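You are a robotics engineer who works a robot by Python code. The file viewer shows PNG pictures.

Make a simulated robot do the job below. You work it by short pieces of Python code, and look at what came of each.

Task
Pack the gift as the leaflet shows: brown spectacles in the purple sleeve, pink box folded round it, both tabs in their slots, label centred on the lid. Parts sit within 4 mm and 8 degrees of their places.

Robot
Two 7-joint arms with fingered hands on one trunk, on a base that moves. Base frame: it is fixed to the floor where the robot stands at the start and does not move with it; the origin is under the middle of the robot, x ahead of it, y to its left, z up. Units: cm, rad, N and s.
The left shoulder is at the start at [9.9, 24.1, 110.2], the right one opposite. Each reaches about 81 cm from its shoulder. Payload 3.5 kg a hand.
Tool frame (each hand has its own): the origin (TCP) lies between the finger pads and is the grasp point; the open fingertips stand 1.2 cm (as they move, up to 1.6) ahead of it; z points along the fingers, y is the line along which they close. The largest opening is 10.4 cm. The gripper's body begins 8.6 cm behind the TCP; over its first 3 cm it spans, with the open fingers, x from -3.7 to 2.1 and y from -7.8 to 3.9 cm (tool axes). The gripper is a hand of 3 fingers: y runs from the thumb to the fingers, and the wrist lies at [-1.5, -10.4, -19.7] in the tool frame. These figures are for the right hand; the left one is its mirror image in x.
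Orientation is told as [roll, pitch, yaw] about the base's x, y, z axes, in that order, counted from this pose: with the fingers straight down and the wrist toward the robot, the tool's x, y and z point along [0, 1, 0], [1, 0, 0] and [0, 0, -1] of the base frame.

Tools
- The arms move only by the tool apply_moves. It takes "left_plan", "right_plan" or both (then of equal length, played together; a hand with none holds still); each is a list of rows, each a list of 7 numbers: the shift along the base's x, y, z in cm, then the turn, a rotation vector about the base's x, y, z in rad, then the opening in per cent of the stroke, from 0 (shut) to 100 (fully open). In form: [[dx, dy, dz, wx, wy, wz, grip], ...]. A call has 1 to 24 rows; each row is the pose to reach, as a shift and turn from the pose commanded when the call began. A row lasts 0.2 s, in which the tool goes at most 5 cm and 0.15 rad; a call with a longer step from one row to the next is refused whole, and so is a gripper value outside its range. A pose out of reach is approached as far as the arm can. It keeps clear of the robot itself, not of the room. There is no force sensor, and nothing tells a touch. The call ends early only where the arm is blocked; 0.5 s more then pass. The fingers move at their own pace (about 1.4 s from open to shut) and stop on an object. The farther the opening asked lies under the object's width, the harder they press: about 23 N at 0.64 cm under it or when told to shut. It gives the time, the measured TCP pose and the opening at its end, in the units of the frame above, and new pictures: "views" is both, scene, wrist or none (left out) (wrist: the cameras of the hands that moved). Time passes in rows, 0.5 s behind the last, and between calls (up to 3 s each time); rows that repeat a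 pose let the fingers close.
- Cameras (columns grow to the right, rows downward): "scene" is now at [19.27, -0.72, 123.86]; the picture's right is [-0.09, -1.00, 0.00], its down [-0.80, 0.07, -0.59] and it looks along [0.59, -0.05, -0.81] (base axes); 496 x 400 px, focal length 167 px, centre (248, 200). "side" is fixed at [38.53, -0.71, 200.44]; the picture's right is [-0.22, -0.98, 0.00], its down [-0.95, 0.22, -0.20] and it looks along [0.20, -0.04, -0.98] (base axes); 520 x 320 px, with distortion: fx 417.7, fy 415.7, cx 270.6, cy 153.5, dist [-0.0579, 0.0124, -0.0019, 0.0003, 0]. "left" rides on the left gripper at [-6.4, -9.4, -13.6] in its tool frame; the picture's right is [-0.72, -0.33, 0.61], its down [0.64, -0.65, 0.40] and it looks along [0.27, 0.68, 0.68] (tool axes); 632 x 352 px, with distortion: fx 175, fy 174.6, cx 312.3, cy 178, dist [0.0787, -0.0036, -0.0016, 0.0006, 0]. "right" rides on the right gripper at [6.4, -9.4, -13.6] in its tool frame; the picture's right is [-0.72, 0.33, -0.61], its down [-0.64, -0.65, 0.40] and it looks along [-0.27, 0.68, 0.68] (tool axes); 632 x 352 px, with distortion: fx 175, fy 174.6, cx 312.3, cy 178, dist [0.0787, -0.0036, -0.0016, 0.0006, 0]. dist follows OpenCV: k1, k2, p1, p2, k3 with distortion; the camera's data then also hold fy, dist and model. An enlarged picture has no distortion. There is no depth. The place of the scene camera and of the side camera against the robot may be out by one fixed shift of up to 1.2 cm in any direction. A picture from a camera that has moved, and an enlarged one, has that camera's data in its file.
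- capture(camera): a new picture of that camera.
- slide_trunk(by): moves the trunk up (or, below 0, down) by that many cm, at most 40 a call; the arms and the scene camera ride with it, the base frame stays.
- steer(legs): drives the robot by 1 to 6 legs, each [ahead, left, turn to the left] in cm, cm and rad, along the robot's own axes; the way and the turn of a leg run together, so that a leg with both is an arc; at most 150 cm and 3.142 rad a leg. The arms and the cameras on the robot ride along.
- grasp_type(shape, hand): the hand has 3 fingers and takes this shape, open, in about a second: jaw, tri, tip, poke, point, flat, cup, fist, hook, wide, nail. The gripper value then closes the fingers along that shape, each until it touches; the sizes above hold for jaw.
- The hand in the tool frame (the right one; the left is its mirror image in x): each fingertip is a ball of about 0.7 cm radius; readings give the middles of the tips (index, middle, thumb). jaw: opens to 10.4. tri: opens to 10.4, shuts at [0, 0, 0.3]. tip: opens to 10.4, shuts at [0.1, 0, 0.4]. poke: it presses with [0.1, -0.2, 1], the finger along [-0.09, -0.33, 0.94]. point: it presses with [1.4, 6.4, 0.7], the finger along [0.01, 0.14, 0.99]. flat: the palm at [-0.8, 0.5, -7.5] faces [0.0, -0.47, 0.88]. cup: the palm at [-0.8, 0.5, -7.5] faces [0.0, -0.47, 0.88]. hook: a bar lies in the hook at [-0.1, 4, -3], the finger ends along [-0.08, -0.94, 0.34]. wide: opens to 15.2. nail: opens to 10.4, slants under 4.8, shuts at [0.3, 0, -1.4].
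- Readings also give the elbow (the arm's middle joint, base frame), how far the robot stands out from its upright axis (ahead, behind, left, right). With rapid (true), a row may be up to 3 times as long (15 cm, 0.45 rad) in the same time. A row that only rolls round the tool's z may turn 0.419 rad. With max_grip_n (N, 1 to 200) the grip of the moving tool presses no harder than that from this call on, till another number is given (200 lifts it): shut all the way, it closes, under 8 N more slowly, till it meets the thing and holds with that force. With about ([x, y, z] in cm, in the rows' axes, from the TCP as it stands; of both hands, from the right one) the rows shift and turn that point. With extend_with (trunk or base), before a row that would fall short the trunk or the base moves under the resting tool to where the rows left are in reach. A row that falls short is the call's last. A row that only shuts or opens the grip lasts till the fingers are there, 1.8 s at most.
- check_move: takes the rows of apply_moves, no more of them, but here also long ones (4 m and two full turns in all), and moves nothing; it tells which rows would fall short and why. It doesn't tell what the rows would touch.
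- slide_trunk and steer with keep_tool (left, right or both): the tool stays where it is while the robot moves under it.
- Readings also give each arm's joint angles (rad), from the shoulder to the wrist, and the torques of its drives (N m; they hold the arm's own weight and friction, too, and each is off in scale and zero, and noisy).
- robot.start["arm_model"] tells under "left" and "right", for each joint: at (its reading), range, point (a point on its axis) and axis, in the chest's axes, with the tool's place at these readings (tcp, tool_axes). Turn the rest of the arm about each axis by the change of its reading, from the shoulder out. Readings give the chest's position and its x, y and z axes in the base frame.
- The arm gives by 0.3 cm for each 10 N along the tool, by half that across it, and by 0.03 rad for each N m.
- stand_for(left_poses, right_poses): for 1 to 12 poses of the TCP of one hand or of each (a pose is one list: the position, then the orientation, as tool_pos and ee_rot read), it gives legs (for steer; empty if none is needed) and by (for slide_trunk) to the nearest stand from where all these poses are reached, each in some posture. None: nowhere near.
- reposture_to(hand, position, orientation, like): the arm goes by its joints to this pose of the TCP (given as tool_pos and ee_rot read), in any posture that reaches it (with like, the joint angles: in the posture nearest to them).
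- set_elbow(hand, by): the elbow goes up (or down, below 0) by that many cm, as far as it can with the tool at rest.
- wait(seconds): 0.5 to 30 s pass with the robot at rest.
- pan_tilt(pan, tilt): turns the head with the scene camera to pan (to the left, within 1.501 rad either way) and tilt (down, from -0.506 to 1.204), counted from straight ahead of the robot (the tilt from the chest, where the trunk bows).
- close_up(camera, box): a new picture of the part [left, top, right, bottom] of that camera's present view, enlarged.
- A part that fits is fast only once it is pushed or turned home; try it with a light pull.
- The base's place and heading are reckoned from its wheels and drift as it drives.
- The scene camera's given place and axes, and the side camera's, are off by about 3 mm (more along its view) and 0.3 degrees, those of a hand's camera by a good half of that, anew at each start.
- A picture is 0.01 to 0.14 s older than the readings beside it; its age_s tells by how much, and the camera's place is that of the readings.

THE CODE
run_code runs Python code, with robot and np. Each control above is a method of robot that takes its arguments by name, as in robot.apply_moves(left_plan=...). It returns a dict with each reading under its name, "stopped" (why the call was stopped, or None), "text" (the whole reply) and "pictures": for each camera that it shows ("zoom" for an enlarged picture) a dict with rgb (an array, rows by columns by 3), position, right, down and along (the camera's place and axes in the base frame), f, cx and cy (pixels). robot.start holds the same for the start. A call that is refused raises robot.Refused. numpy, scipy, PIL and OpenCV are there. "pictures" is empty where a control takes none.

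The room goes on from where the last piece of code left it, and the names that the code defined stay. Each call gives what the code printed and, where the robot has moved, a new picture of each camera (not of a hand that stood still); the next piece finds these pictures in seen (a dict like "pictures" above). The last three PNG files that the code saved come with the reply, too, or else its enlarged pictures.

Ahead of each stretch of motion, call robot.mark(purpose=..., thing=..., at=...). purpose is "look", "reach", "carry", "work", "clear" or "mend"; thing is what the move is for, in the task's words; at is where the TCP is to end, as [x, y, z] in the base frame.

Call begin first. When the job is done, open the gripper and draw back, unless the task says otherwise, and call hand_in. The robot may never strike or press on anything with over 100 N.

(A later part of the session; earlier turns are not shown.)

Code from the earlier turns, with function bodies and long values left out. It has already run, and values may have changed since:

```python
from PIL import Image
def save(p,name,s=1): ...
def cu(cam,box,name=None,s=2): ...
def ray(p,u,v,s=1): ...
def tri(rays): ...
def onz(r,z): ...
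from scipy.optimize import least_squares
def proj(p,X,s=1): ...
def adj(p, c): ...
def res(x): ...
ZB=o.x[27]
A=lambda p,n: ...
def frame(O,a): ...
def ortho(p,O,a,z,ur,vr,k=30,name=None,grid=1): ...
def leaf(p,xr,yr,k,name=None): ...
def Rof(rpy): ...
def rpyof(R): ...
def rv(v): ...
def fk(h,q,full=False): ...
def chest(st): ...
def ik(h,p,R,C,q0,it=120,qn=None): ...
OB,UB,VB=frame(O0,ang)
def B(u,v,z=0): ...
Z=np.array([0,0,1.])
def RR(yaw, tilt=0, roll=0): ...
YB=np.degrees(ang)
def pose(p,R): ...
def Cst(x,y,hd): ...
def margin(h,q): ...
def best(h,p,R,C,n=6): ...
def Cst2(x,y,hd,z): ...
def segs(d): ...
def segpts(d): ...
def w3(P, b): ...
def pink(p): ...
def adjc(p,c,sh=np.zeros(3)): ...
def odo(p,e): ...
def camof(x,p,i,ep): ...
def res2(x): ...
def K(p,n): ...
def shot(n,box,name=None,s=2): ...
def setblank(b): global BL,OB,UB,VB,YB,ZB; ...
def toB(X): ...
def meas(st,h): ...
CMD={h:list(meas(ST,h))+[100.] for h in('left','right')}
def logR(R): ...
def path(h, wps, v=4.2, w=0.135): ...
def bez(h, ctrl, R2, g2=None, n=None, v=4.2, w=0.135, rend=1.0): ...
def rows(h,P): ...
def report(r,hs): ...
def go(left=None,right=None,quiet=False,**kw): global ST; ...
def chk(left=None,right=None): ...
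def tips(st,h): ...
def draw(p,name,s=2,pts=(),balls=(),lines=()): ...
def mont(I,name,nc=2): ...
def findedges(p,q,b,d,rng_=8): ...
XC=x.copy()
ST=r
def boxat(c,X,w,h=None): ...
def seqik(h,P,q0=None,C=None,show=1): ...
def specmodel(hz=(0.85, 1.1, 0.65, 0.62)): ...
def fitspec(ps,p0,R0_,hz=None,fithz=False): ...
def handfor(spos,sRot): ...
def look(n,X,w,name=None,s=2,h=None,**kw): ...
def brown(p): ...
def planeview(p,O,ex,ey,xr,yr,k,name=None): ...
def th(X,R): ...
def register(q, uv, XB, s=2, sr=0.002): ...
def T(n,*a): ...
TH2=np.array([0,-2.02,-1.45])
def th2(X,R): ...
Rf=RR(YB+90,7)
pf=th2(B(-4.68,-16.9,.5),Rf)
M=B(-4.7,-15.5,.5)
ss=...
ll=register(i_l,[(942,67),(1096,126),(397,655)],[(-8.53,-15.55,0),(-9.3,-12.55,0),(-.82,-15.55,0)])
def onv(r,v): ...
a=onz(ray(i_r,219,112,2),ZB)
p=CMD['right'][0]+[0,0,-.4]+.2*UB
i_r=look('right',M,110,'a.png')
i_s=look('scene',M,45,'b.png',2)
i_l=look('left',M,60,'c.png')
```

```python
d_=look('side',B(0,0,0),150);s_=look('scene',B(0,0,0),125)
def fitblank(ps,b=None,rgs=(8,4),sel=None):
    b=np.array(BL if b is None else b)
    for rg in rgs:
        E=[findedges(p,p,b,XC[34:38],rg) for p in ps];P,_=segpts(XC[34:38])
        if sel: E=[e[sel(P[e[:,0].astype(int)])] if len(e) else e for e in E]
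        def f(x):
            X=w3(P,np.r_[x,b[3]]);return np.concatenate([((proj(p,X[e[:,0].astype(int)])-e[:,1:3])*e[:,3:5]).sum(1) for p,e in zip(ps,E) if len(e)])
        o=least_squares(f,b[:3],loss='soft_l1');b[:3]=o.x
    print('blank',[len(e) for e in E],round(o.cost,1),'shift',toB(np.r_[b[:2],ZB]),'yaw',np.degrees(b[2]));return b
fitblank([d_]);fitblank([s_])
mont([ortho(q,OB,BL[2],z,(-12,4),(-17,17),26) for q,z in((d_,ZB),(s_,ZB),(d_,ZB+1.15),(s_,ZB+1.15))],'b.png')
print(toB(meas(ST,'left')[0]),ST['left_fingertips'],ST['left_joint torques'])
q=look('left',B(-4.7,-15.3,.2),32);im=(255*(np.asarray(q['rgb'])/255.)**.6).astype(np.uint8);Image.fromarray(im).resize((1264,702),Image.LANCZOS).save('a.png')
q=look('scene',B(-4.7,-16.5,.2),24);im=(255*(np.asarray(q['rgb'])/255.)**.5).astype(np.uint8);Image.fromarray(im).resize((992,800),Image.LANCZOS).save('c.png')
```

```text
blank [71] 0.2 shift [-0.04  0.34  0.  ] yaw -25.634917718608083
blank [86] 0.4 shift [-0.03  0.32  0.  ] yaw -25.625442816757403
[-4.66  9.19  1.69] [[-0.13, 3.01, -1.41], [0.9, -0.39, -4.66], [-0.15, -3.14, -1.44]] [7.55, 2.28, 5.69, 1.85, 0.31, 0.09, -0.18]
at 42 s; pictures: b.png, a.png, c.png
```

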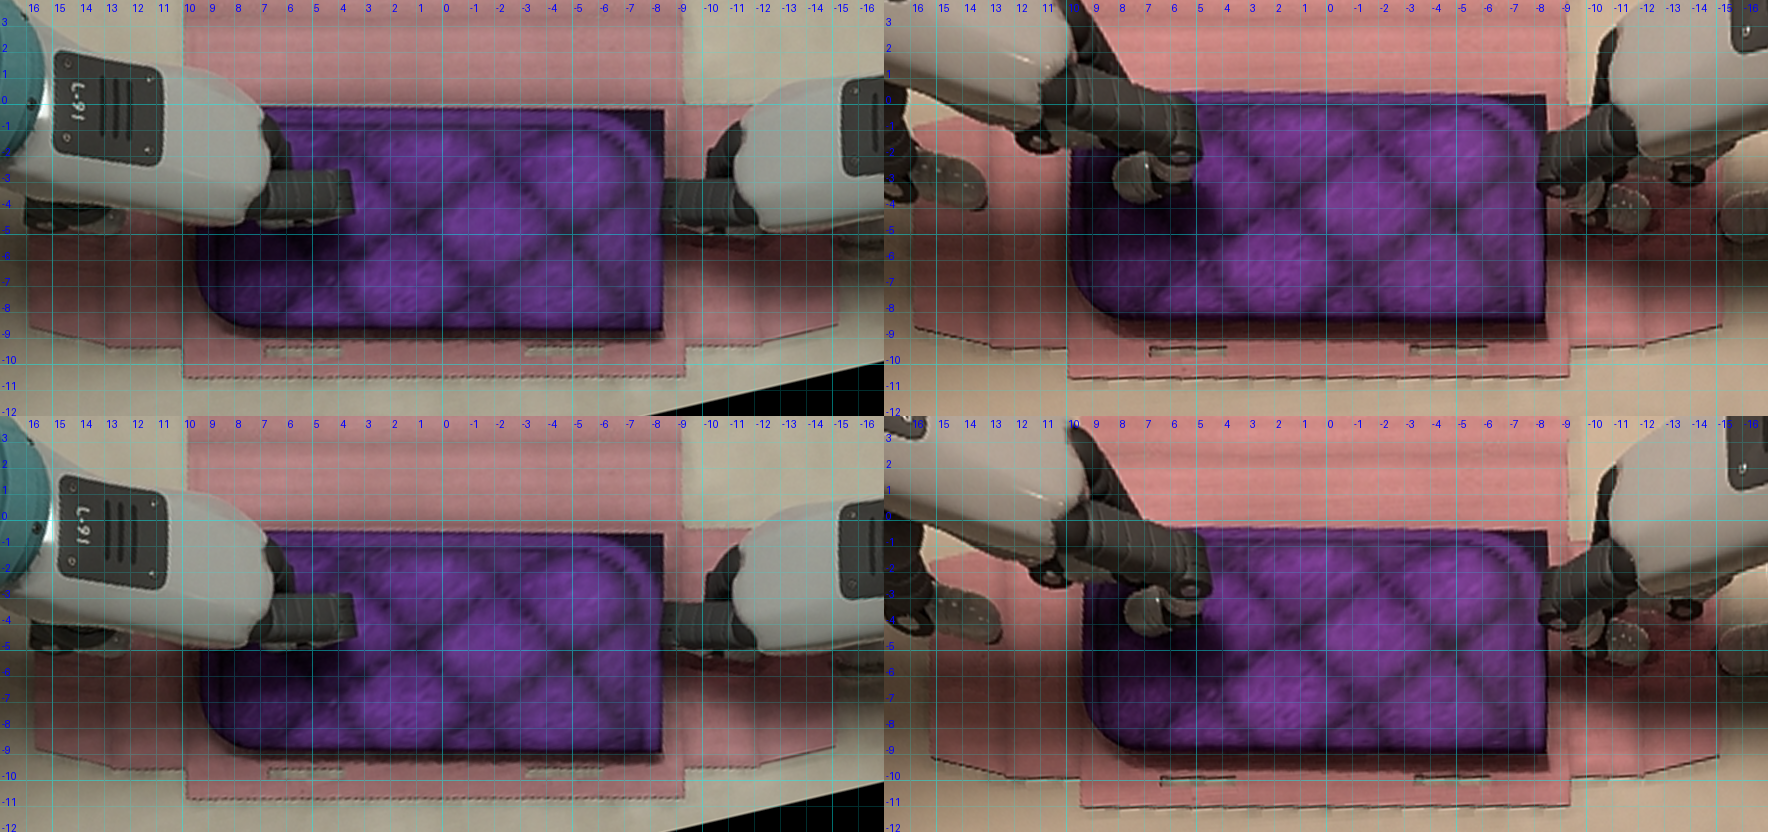

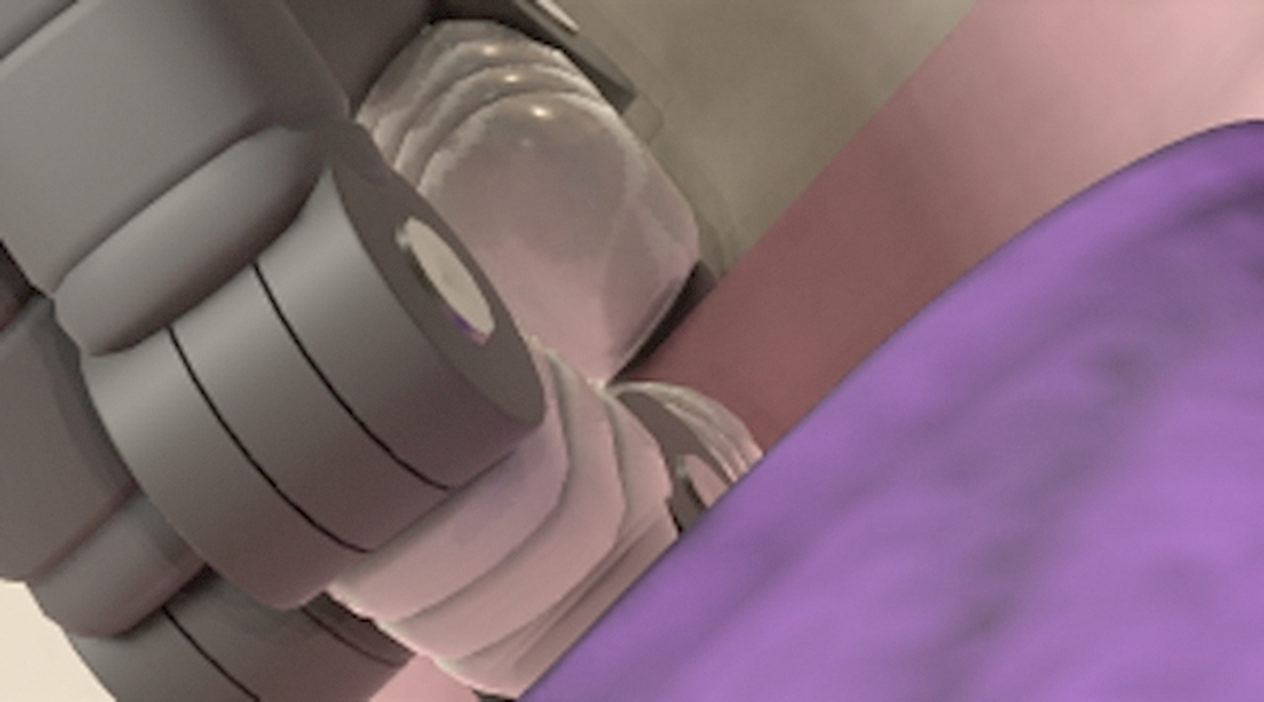

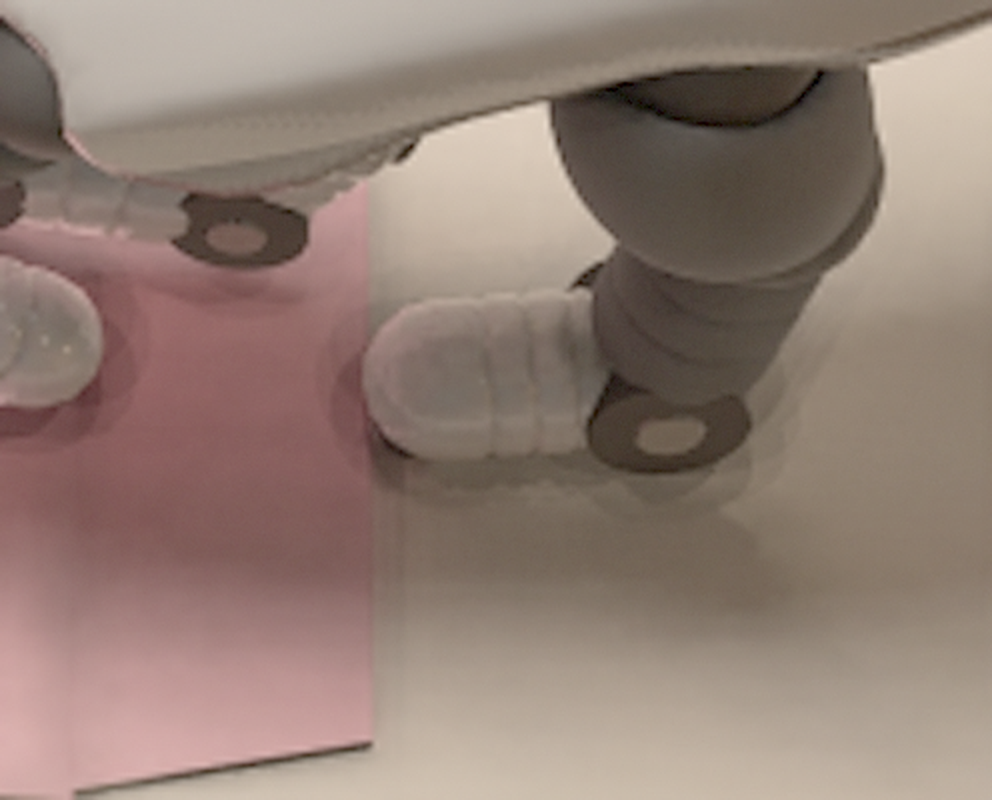

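```python
b=BL.copy();b[:2]+=(.33*VB-.03*UB)[:2];b[2]=np.radians(-25.63);setblank(b)
p=CMD['right'][0]
PR=path('right',[(p+[0,0,.3],None,None),(p+[0,0,.6]+.05*VB,None,None),(p+[0,0,1.0]+.12*VB,None,None),(p+[0,0,1.4]+.2*VB,None,None),(p+[0,0,1.8]+.32*VB,None,None)])
PL=path('left',[(CMD['left'][0]+[0,0,-.15],None,None)])
r=go(left=PL,right=PR)
M=B(-4.7,-14,1)
i_r=look('right',M,160,'a.png');i_s=look('scene',M,50,'b.png',2);i_l=look('left',M,80,'c.png')
```

```text
t 43.9 stopped None
left tcp [67.82  1.39 86.92] inB [-4.58  8.9   1.66] err [-0.09  0.06  0.36] roterr [-0.62  0.17  0.34] w 4.85 
  tips [[-0.07, 3.14, -1.39], [0.9, -0.39, -4.66], [-0.15, -3.14, -1.44]] 
  q [1.093, 0.785, -1.136, 1.703, 1.689, -1.21, -0.998] tau [6.71, 2.59, 4.96, 1.45, 0.12, 0.13, -0.17] elbow [59.15, 34.09, 106.99]
right tcp [ 58.19 -18.96  86.06] inB [ -4.46 -13.61   0.8 ] err [-0.06 -0.19  0.09] roterr [-0.01  0.13 -0.2 ] w 2.7 
  tips [[0.27, 1.97, -1.44], [-0.92, -0.31, -4.66], [0.24, -2.24, -1.39]] 
  q [1.197, 0.827, -1.457, 1.965, 1.436, -0.731, -0.408] tau [10.6, -1.03, 5.95, 2.55, 0.43, 1.44, 0.09] elbow [34.07, -49.86, 108.44]
at 44 s; pictures: scene, right, side, a.png, b.png, c.png
```

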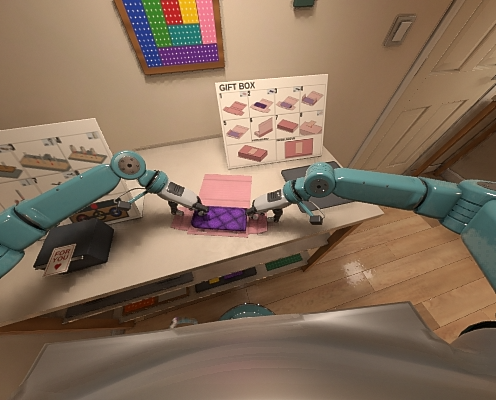

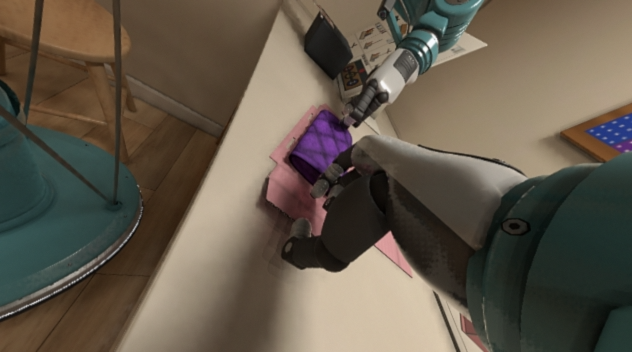

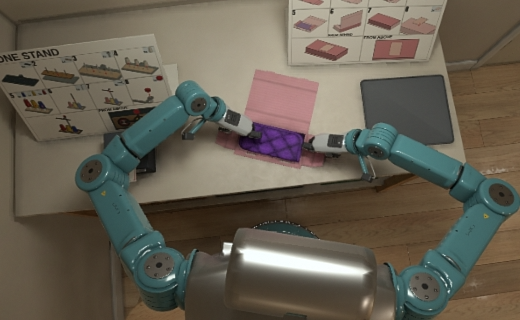

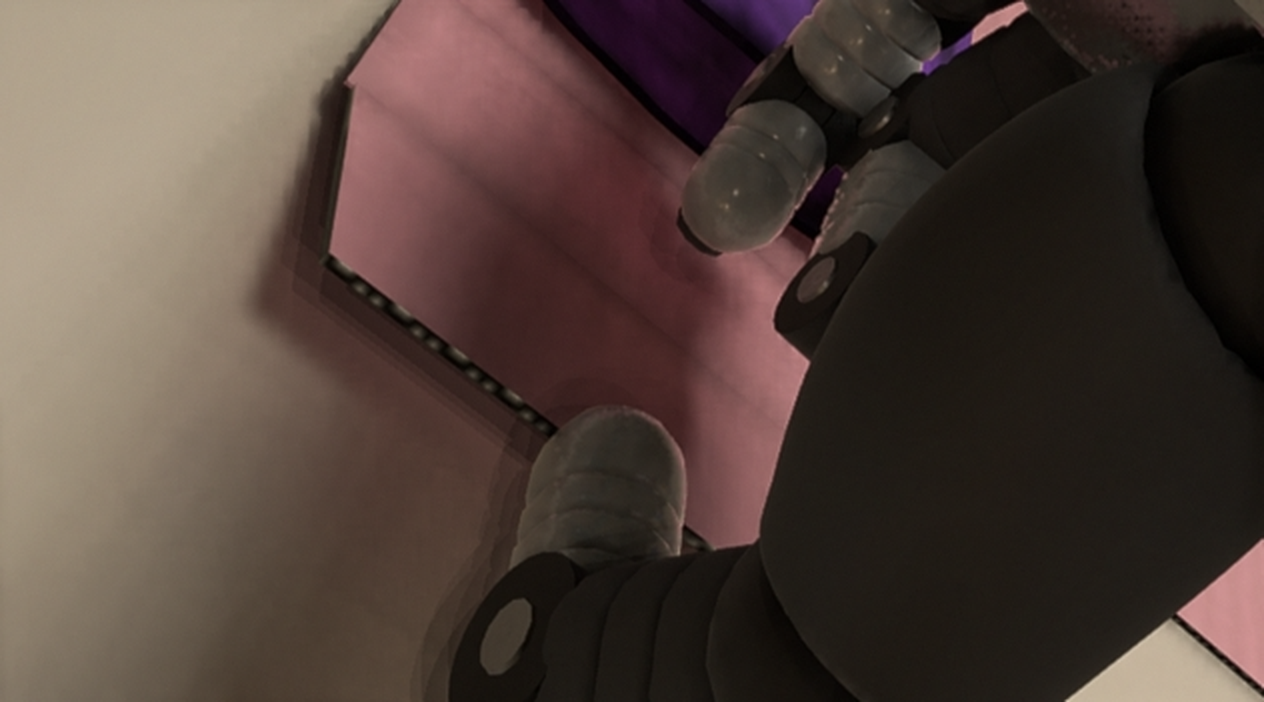

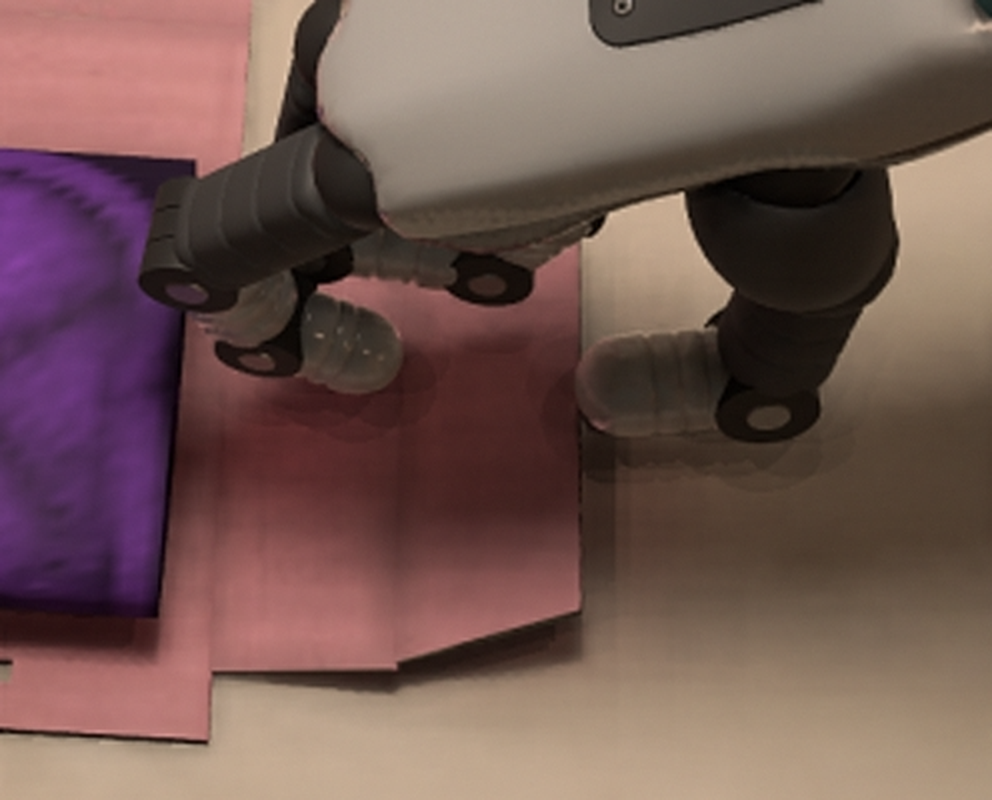

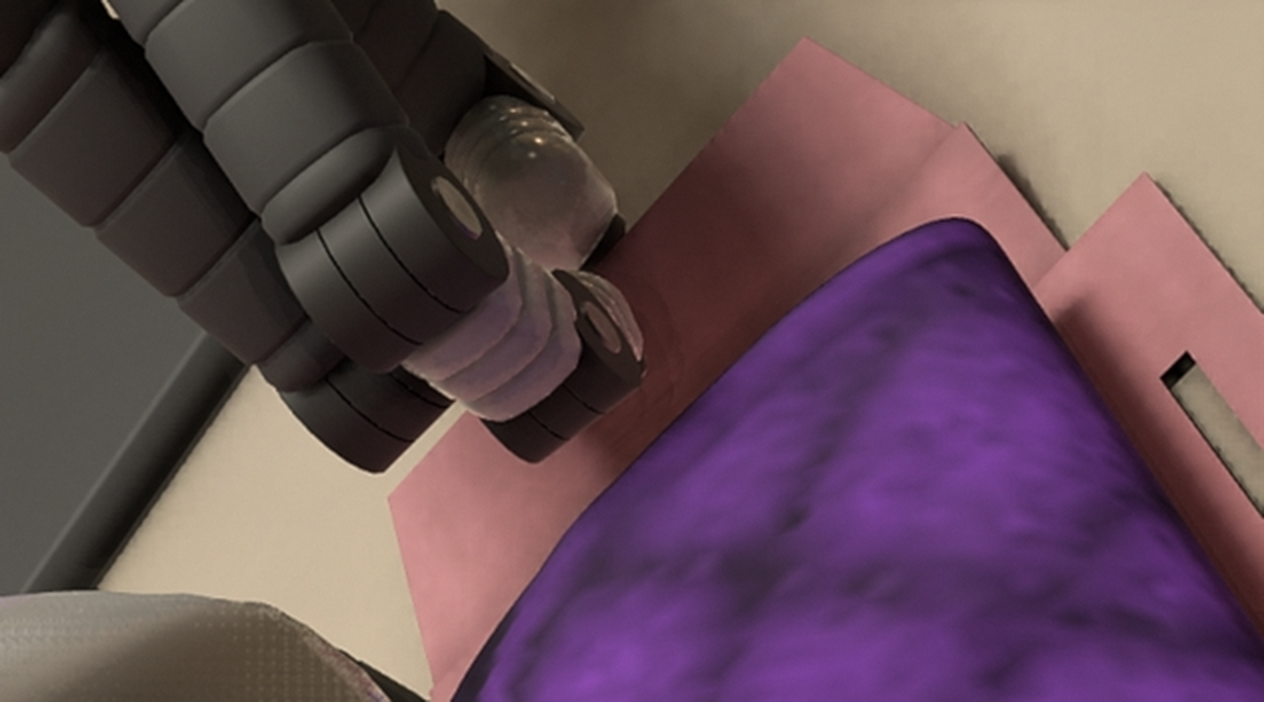

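```python
def side_pts(s,a1,a2):
    a1=np.radians(a1);a2=np.radians(a2)+a1
    h=np.array([s*9.62,0.]);w=h+2.93*np.array([s*np.cos(a1),np.sin(a1)]);e=w+3.0*np.array([s*np.cos(a2),np.sin(a2)])
    return {'hn':(-9.3,*h),'hf':(-.05,*h),'wn':(-9.3,*w),'wf':(-.05,*w),'en':(-8.53,*e),'ef':(-.82,*e),'bn':(-10.46,s*9.6,0)}
def fitside(s,obs,a0=(10,5),sc=2):
    def f(x):
        P=side_pts(s,*x[:2]);r=[]
        for j,(q,d) in enumerate(obs):
            qq=adj(q,np.r_[x[4+3*j:7+3*j],0,0,0])
            for k,uv in d.items(): r+=list((proj(qq,B(*P[k])+x[2]*UB+x[3]*VB,sc)[0]-uv)/3)
        return np.r_[r,x[4:]/.08]
    o=least_squares(f,np.r_[a0,np.zeros(2+3*len(obs))]);print('angles',o.x[:2],'shift',o.x[2:4],'cost',round(o.cost,1),'edge',np.array(side_pts(s,*o.x[:2])['en']));return o.x
fitside(-1,[(i_l,{'en':(806,37),'ef':(389,498),'wn':(966,123),'bn':(1146,173)}),(i_s,{'en':(580,608),'wn':(396,664),'bn':(210,738),'hn':(212,670)})]);print(toB(tips(ST,'right')))
```

```text
angles [9.6  6.69] shift [-0.04 -0.03] cost 3.5 edge [ -8.53 -15.39   1.33]
[[ -4.71 -11.83   2.47]
 [ -3.53 -14.49   5.39]
 [ -4.71 -16.     1.91]]
at 44 s; pictures: none, as the robot has not moved
```

```python
def arcpt(s,phi,r): return B(-4.7,s*(9.62+r*np.cos(np.radians(phi))),-.09+r*np.sin(np.radians(phi)))
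pc,Rc,g=CMD['right'];NC=Rc.T@(arcpt(-1,13,5.93)-pc);print(NC)
PR=[]
for phi,rad,tl in [(20,5.94,8),(27,5.95,10),(35,5.96,12),(43,5.97,13),(51,5.97,14)]:
    R=RR(YB+90,tl);PR.append((arcpt(-1,phi,rad)-R@NC,R,25))
r=go(right=PR)
M=B(-4.7,-12,3)
i_r=look('right',M,200,'a.png');i_s=look('scene',M,60,'b.png',2);i_l=look('left',M,110,'c.png')
```

```text
[ 0.21 -1.9  -0.77]
t 45.3 stopped None
right tcp [ 59.22 -16.93  89.44] inB [ -4.41 -11.34   4.18] err [ 0.08 -0.03 -0.08] roterr [ 0.03 -0.02  0.03] w 2.57 
  tips [[0.27, 1.97, -1.44], [-0.92, -0.31, -4.66], [0.2, -1.97, -1.54]] 
  q [1.194, 0.831, -1.396, 1.993, 1.513, -0.675, -0.445] tau [10.14, 1.13, 5.4, 1.65, 0.34, 0.72, -0.01] elbow [34.08, -49.89, 108.81]
at 45 s; pictures: scene, right, side, a.png, b.png, c.png
```

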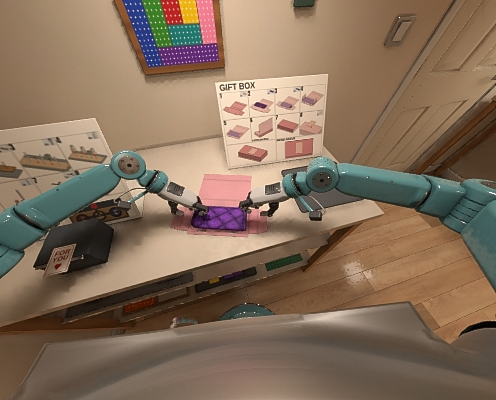

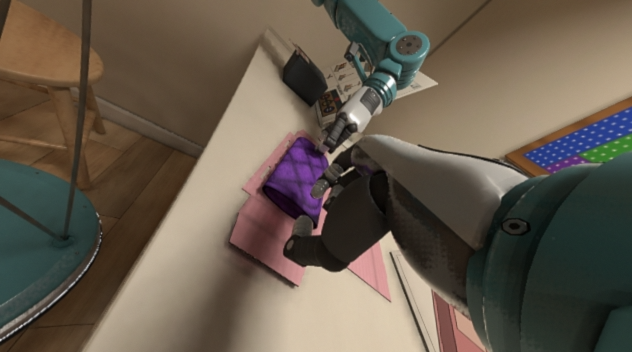

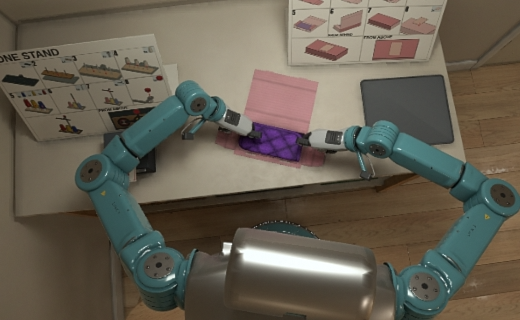

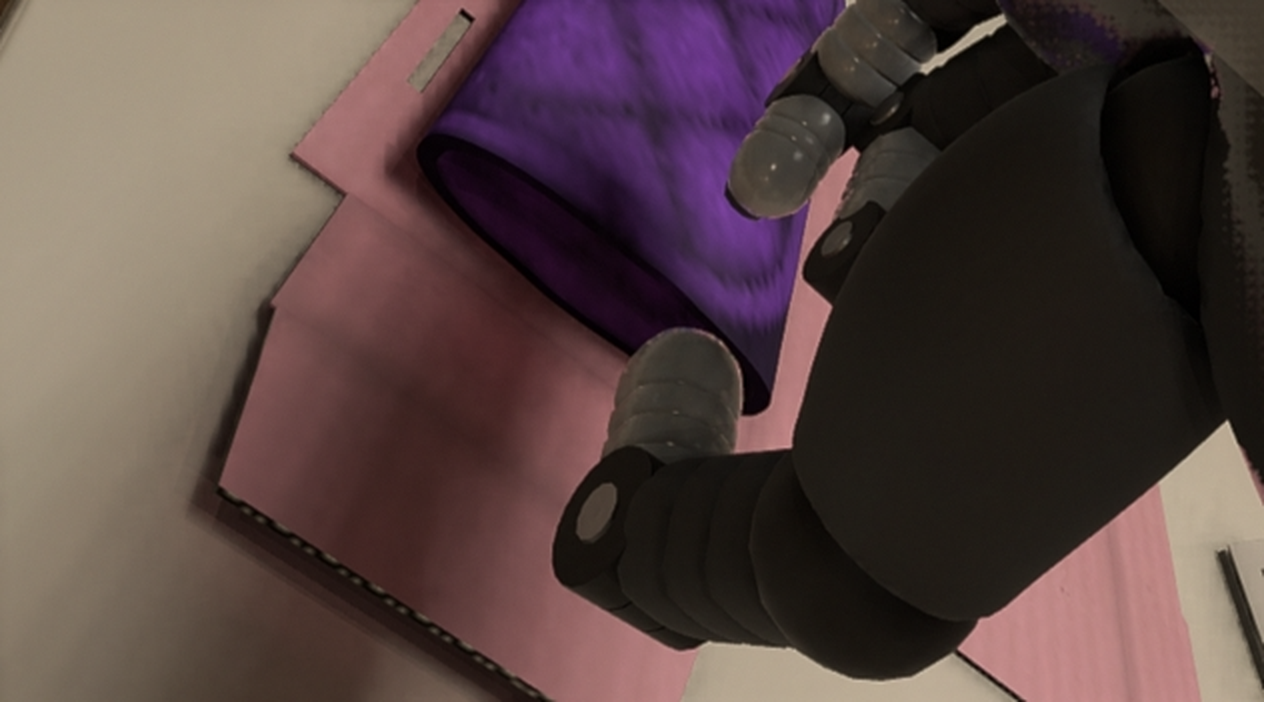

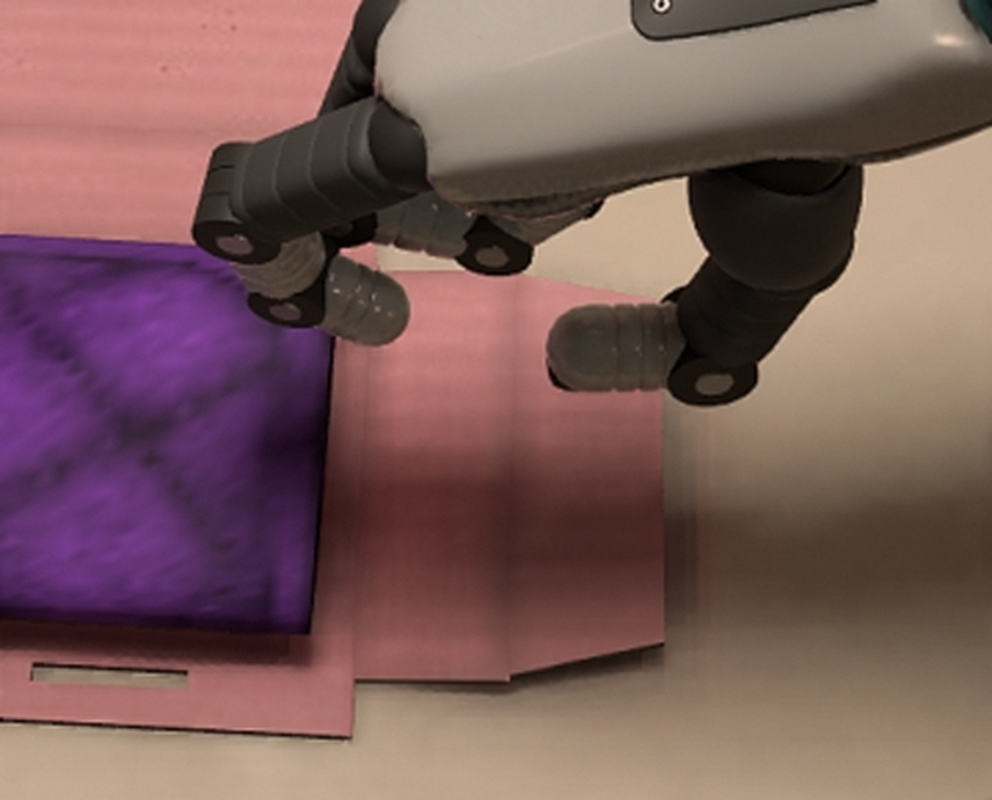

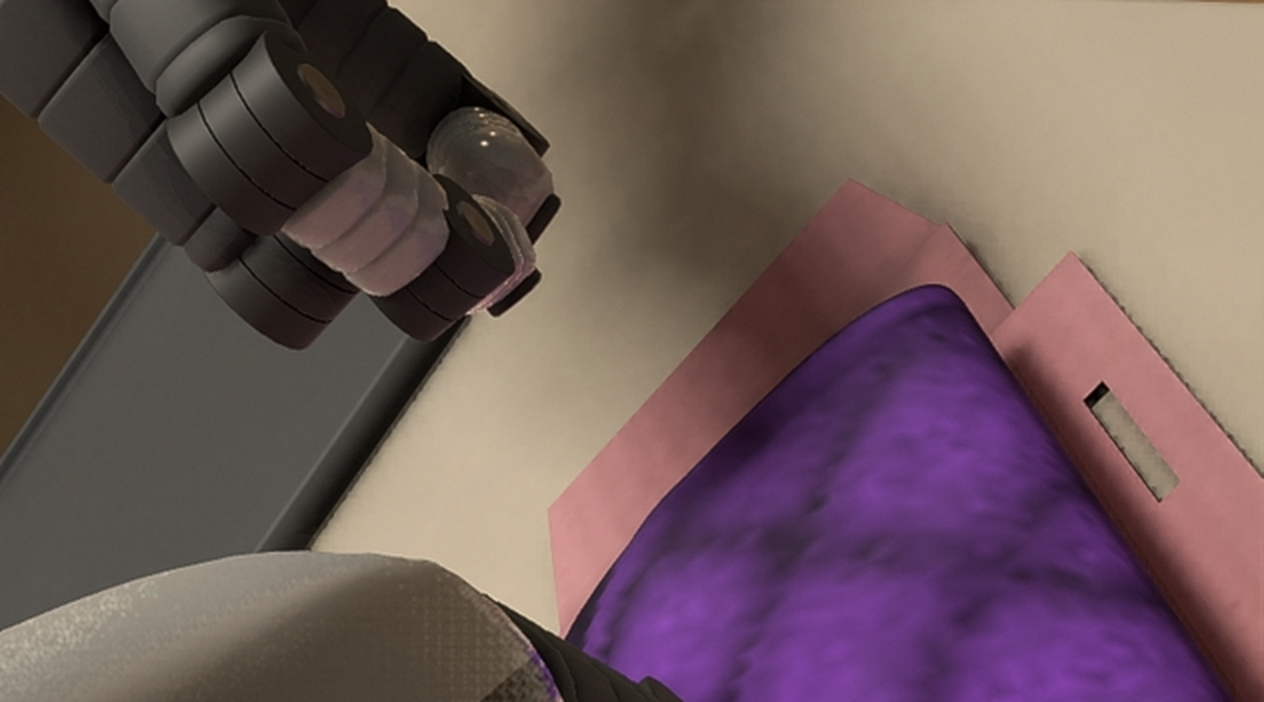

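```python
fitside(-1,[(i_l,{'en':(850,179),'ef':(547,512),'wn':(947,224),'bn':(1073,252)}),(i_s,{'en':(664,643),'wn':(510,678),'bn':(352,736),'hn':(355,680)}),(i_r,{'en':(222,485),'wn':(274,302),'hn':(347,192),'bn':(293,152)})]);print(toB(tips(ST,'right')))
def gam(q,name,g=.6,s=2):
    im=(255*(np.asarray(q['rgb'])/255.)**g).astype(np.uint8);Image.fromarray(im).resize((int(im.shape[1]*s),int(im.shape[0]*s)),Image.LANCZOS).save(name)
gam(look('scene',tips(ST,'right')[2],24),'a.png',.5);gam(look('left',tips(ST,'right')[2],30),'b.png')
```

```text
angles [6.19 0.64] shift [ 0.07 -0.08] cost 9.6 edge [ -8.53 -15.51   0.67]
[[ -4.68  -9.78   6.06]
 [ -3.49 -12.77   8.63]
 [ -4.61 -13.62   5.2 ]]
at 45 s; pictures: a.png, b.png
```

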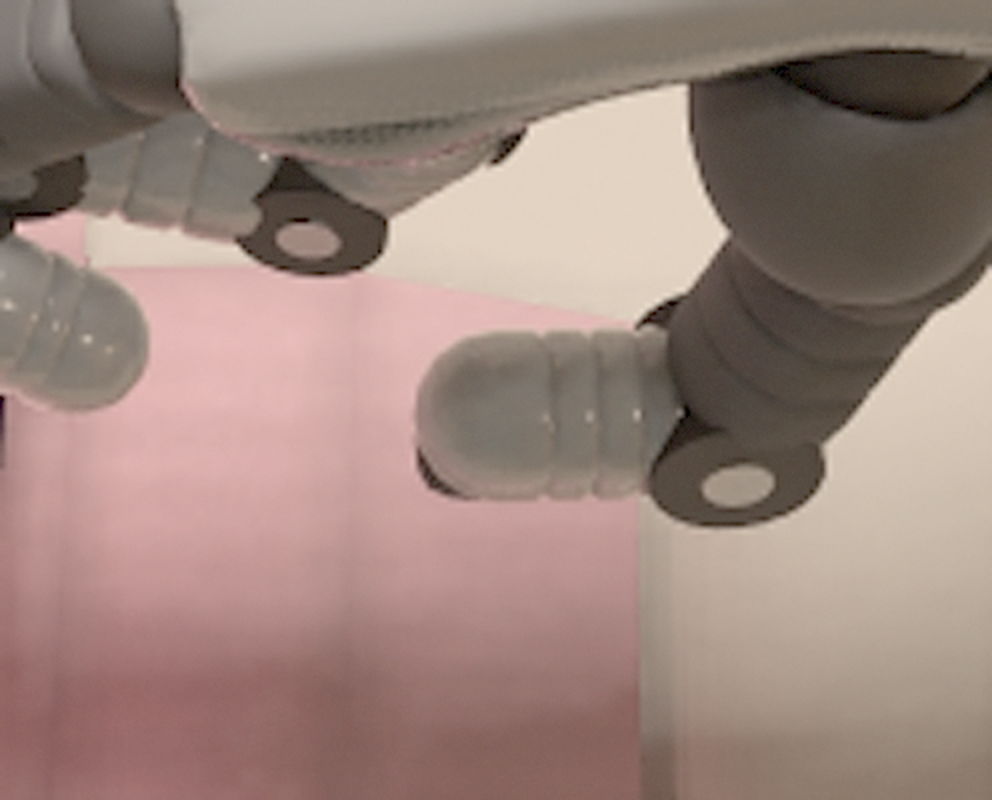

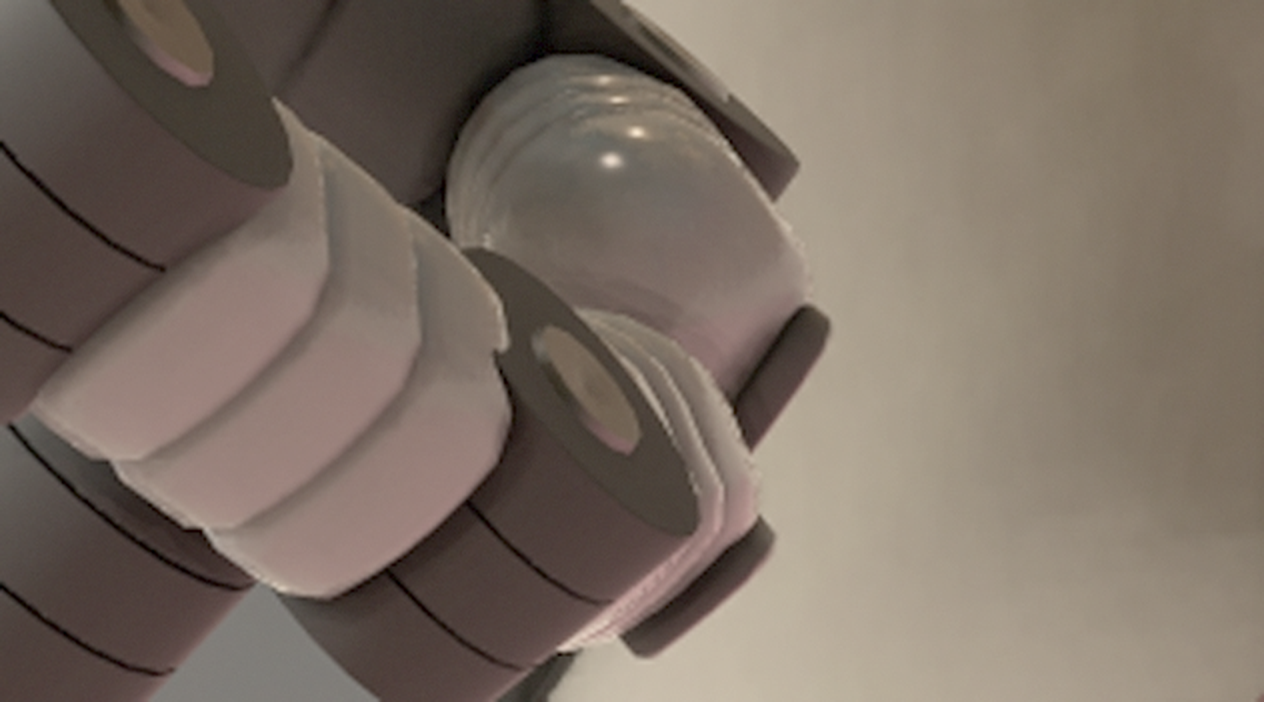

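```python
R8=RR(YB+90,8);p0=th2(B(-4.55,-16.12,.56),R8);NC=R8.T@(B(-4.55,-15.5,.58)-p0)
def arcpt(s,phi,r,u=-4.55): return B(u,s*(9.62+r*np.cos(np.radians(phi))),-.09+r*np.sin(np.radians(phi)))
robot.mark(purpose='mend',thing='pink box, right side flap',at=list(p0))
PR=bez('right',[p0-1.4*VB+[0,0,3],p0-1.4*VB,p0-.6*VB],R8,25,n=4)+[(p0-.1*VB,R8,25),(p0+.2*VB,R8,25)]
r=go(right=PR,quiet=True)
robot.mark(purpose='work',thing='pink box, right side wall',at=list(arcpt(-1,50,5.5)))
PR=[]
for phi,rad,tl in [(11,5.71,8),(17,5.68,8),(24,5.64,9),(32,5.58,10)]:
    R=RR(YB+90,tl);PR.append((arcpt(-1,phi,rad)-R@NC,R,25))
r=go(right=PR);print(toB(tips(ST,'right')))
M=B(-4.7,-12,2.5)
i_r=look('right',M,200,'a.png');i_s=look('scene',M,60,'b.png',2);i_l=look('left',M,110,'c.png')
```

```text
t 48.0 stopped None
right tcp [ 58.53 -18.33  86.91] inB [ -4.42 -12.9    1.65] err [ 0.04 -0.21 -0.1 ] roterr [ 0.08 -0.04 -0.14] w 2.72 
  tips [[0.27, 1.97, -1.44], [-0.92, -0.31, -4.66], [0.2, -2.24, -1.48]] 
  q [1.192, 0.841, -1.44, 1.979, 1.475, -0.695, -0.44] tau [9.44, 0.14, 5.75, 2.56, 0.52, 1.27, 0.05] elbow [33.79, -50.33, 108.69]
[[ -4.69 -11.21   3.41]
 [ -3.51 -14.02   6.18]
 [ -4.63 -15.36   2.72]]
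at 48 s; pictures: scene, right, side, a.png, b.png, c.png
```

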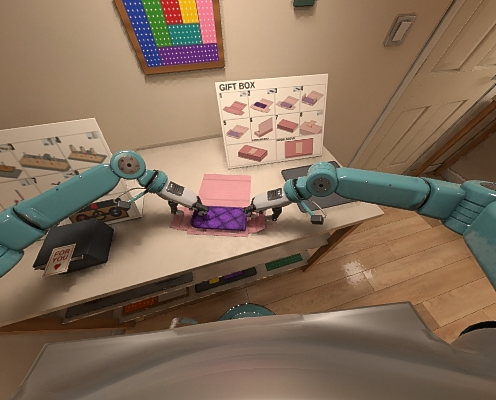

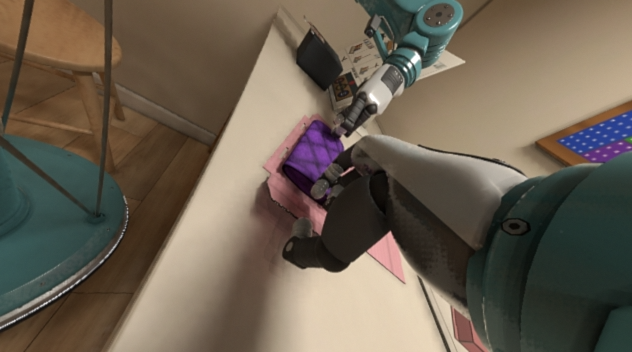

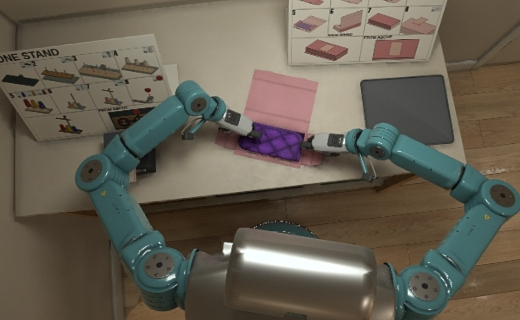

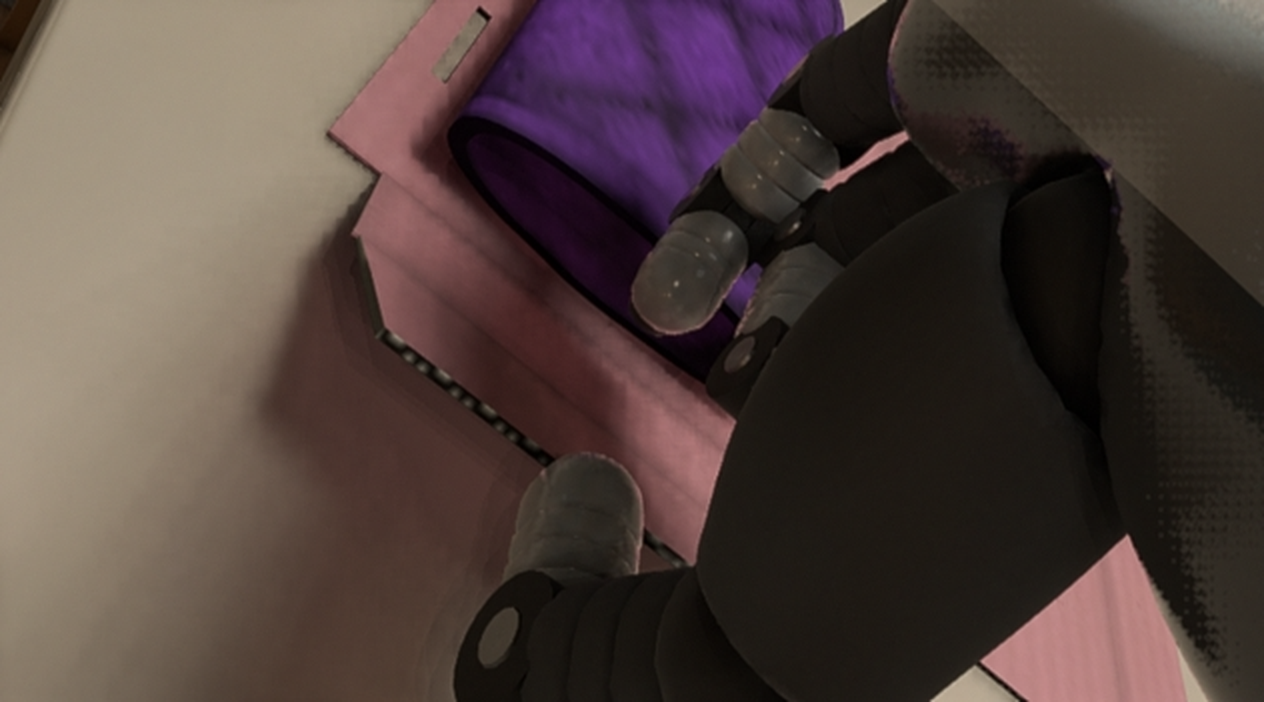

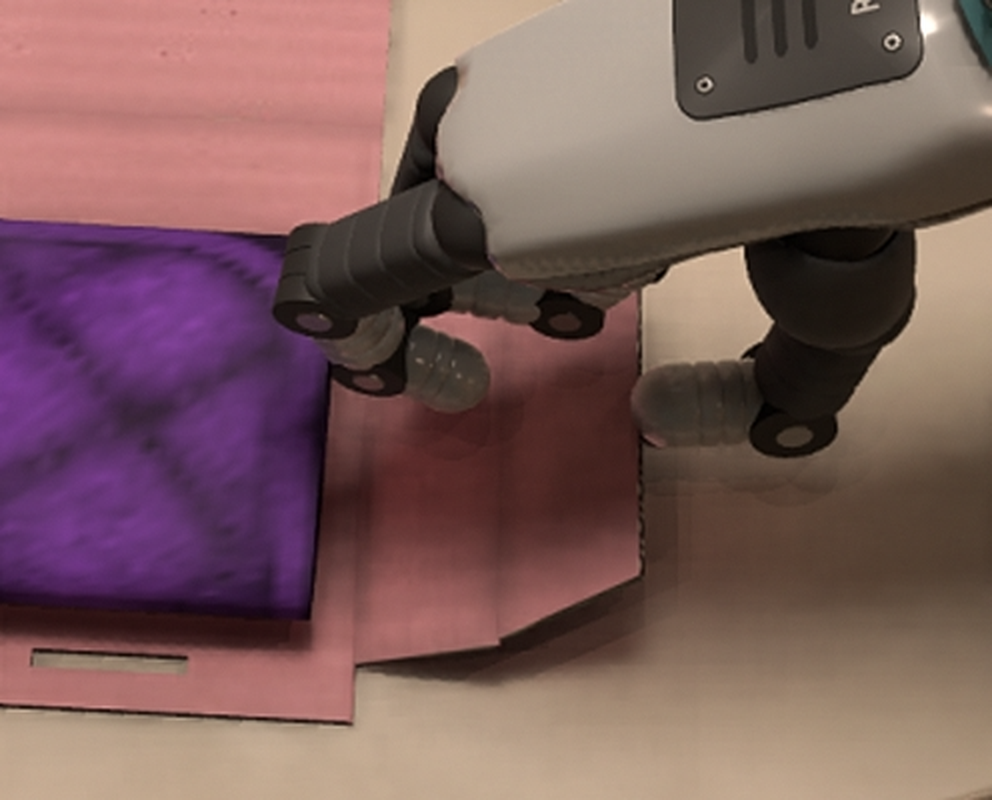

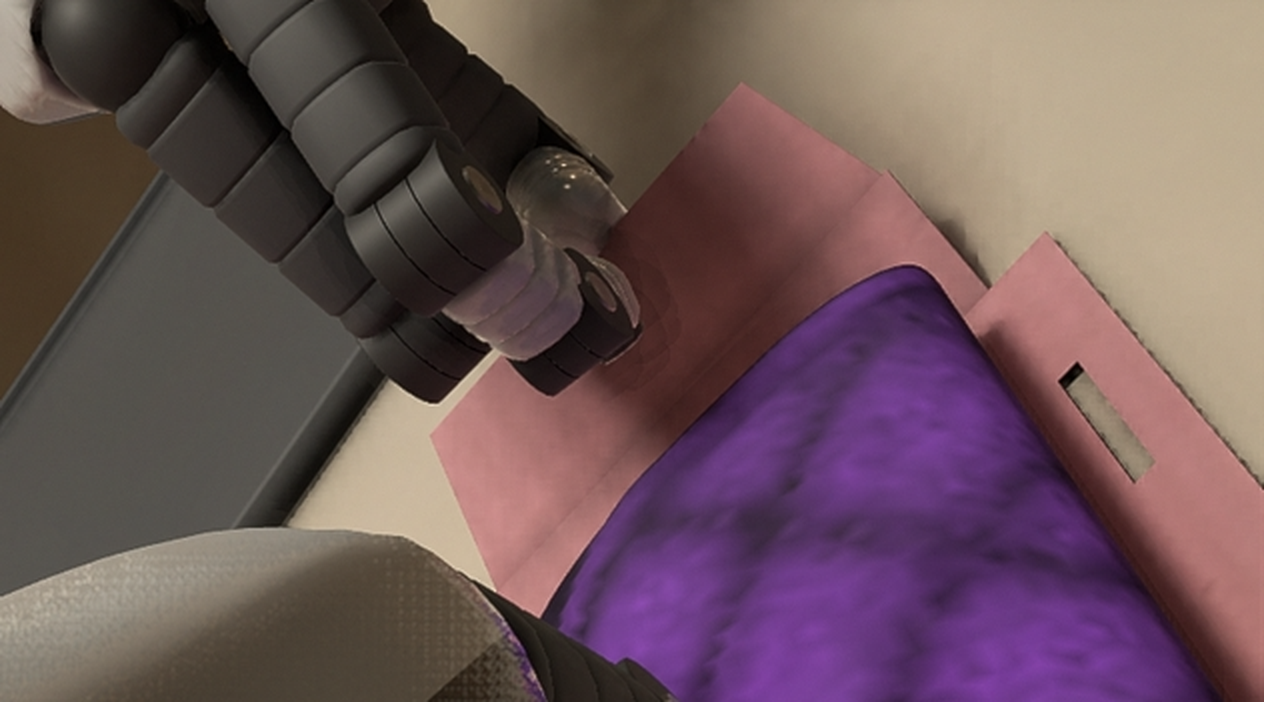

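```python
fitside(-1,[(i_l,{'en':(742,83),'ef':(430,435),'wn':(887,170),'bn':(1046,232)}),(i_s,{'en':(637,573),'wn':(498,642),'bn':(353,720),'hn':(355,664)}),(i_r,{'en':(386,328),'wn':(358,234),'hn':(381,174),'bn':(330,130)})]);print(toB(tips(ST,'right')),ST['left_joint torques'])
```

```text
angles [23.93  7.84] shift [ 0.09 -0.01] cost 8.1 edge [ -8.53 -14.85   2.77]
[[ -4.69 -11.21   3.41]
 [ -3.51 -14.02   6.18]
 [ -4.63 -15.36   2.72]] [6.91, 2.37, 4.63, 1.31, -0.09, -0.05, -0.19]
at 48 s; pictures: none, as the robot has not moved
```

```python
PR=[]
for phi,rad,tl in [(40,5.55,11),(48,5.5,12),(56,5.42,13)]:
    R=RR(YB+90,tl);PR.append((arcpt(-1,phi,rad)-R@NC,R,25))
BC=NC+R8.T@(-.75*VB+.15*Z);print(BC)
for phi,rad,tl in [(56,5.5,14),(62,5.0,15),(69,4.5,16),(77,4.15,17),(85,4.0,18),(92,4.0,18)]:
    R=RR(YB+90,tl);PR.append((arcpt(-1,phi,rad)-R@BC,R,25))
r=go(right=PR);print(toB(tips(ST,'right')))
M=B(-4.7,-9.6,3)
i_r=look('right',M,200,'a.png');i_s=look('scene',M,60,'b.png',2);i_l=look('left',M,130,'c.png')
```

```text
[ 0.   -2.13 -1.64]
t 50.2 stopped None
right tcp [ 61.02 -13.1   88.23] inB [-4.44 -7.11  2.97] err [ 0.03 -0.18 -0.04] roterr [-0.13 -0.24 -0.23] w 2.65 
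  tips [[0.27, 1.97, -1.44], [-0.92, -0.31, -4.66], [0.25, -2.21, -1.42]] 
  q [1.162, 0.721, -1.424, 1.922, 1.454, -0.583, -0.419] tau [10.3, -0.43, 5.44, 2.91, 0.3, 0.99, 0.09] elbow [36.04, -48.1, 106.82]
[[-4.71 -5.68  4.95]
 [-3.55 -8.84  7.31]
 [-4.7  -9.65  3.64]]
at 50 s; pictures: scene, right, side, a.png, b.png, c.png
```

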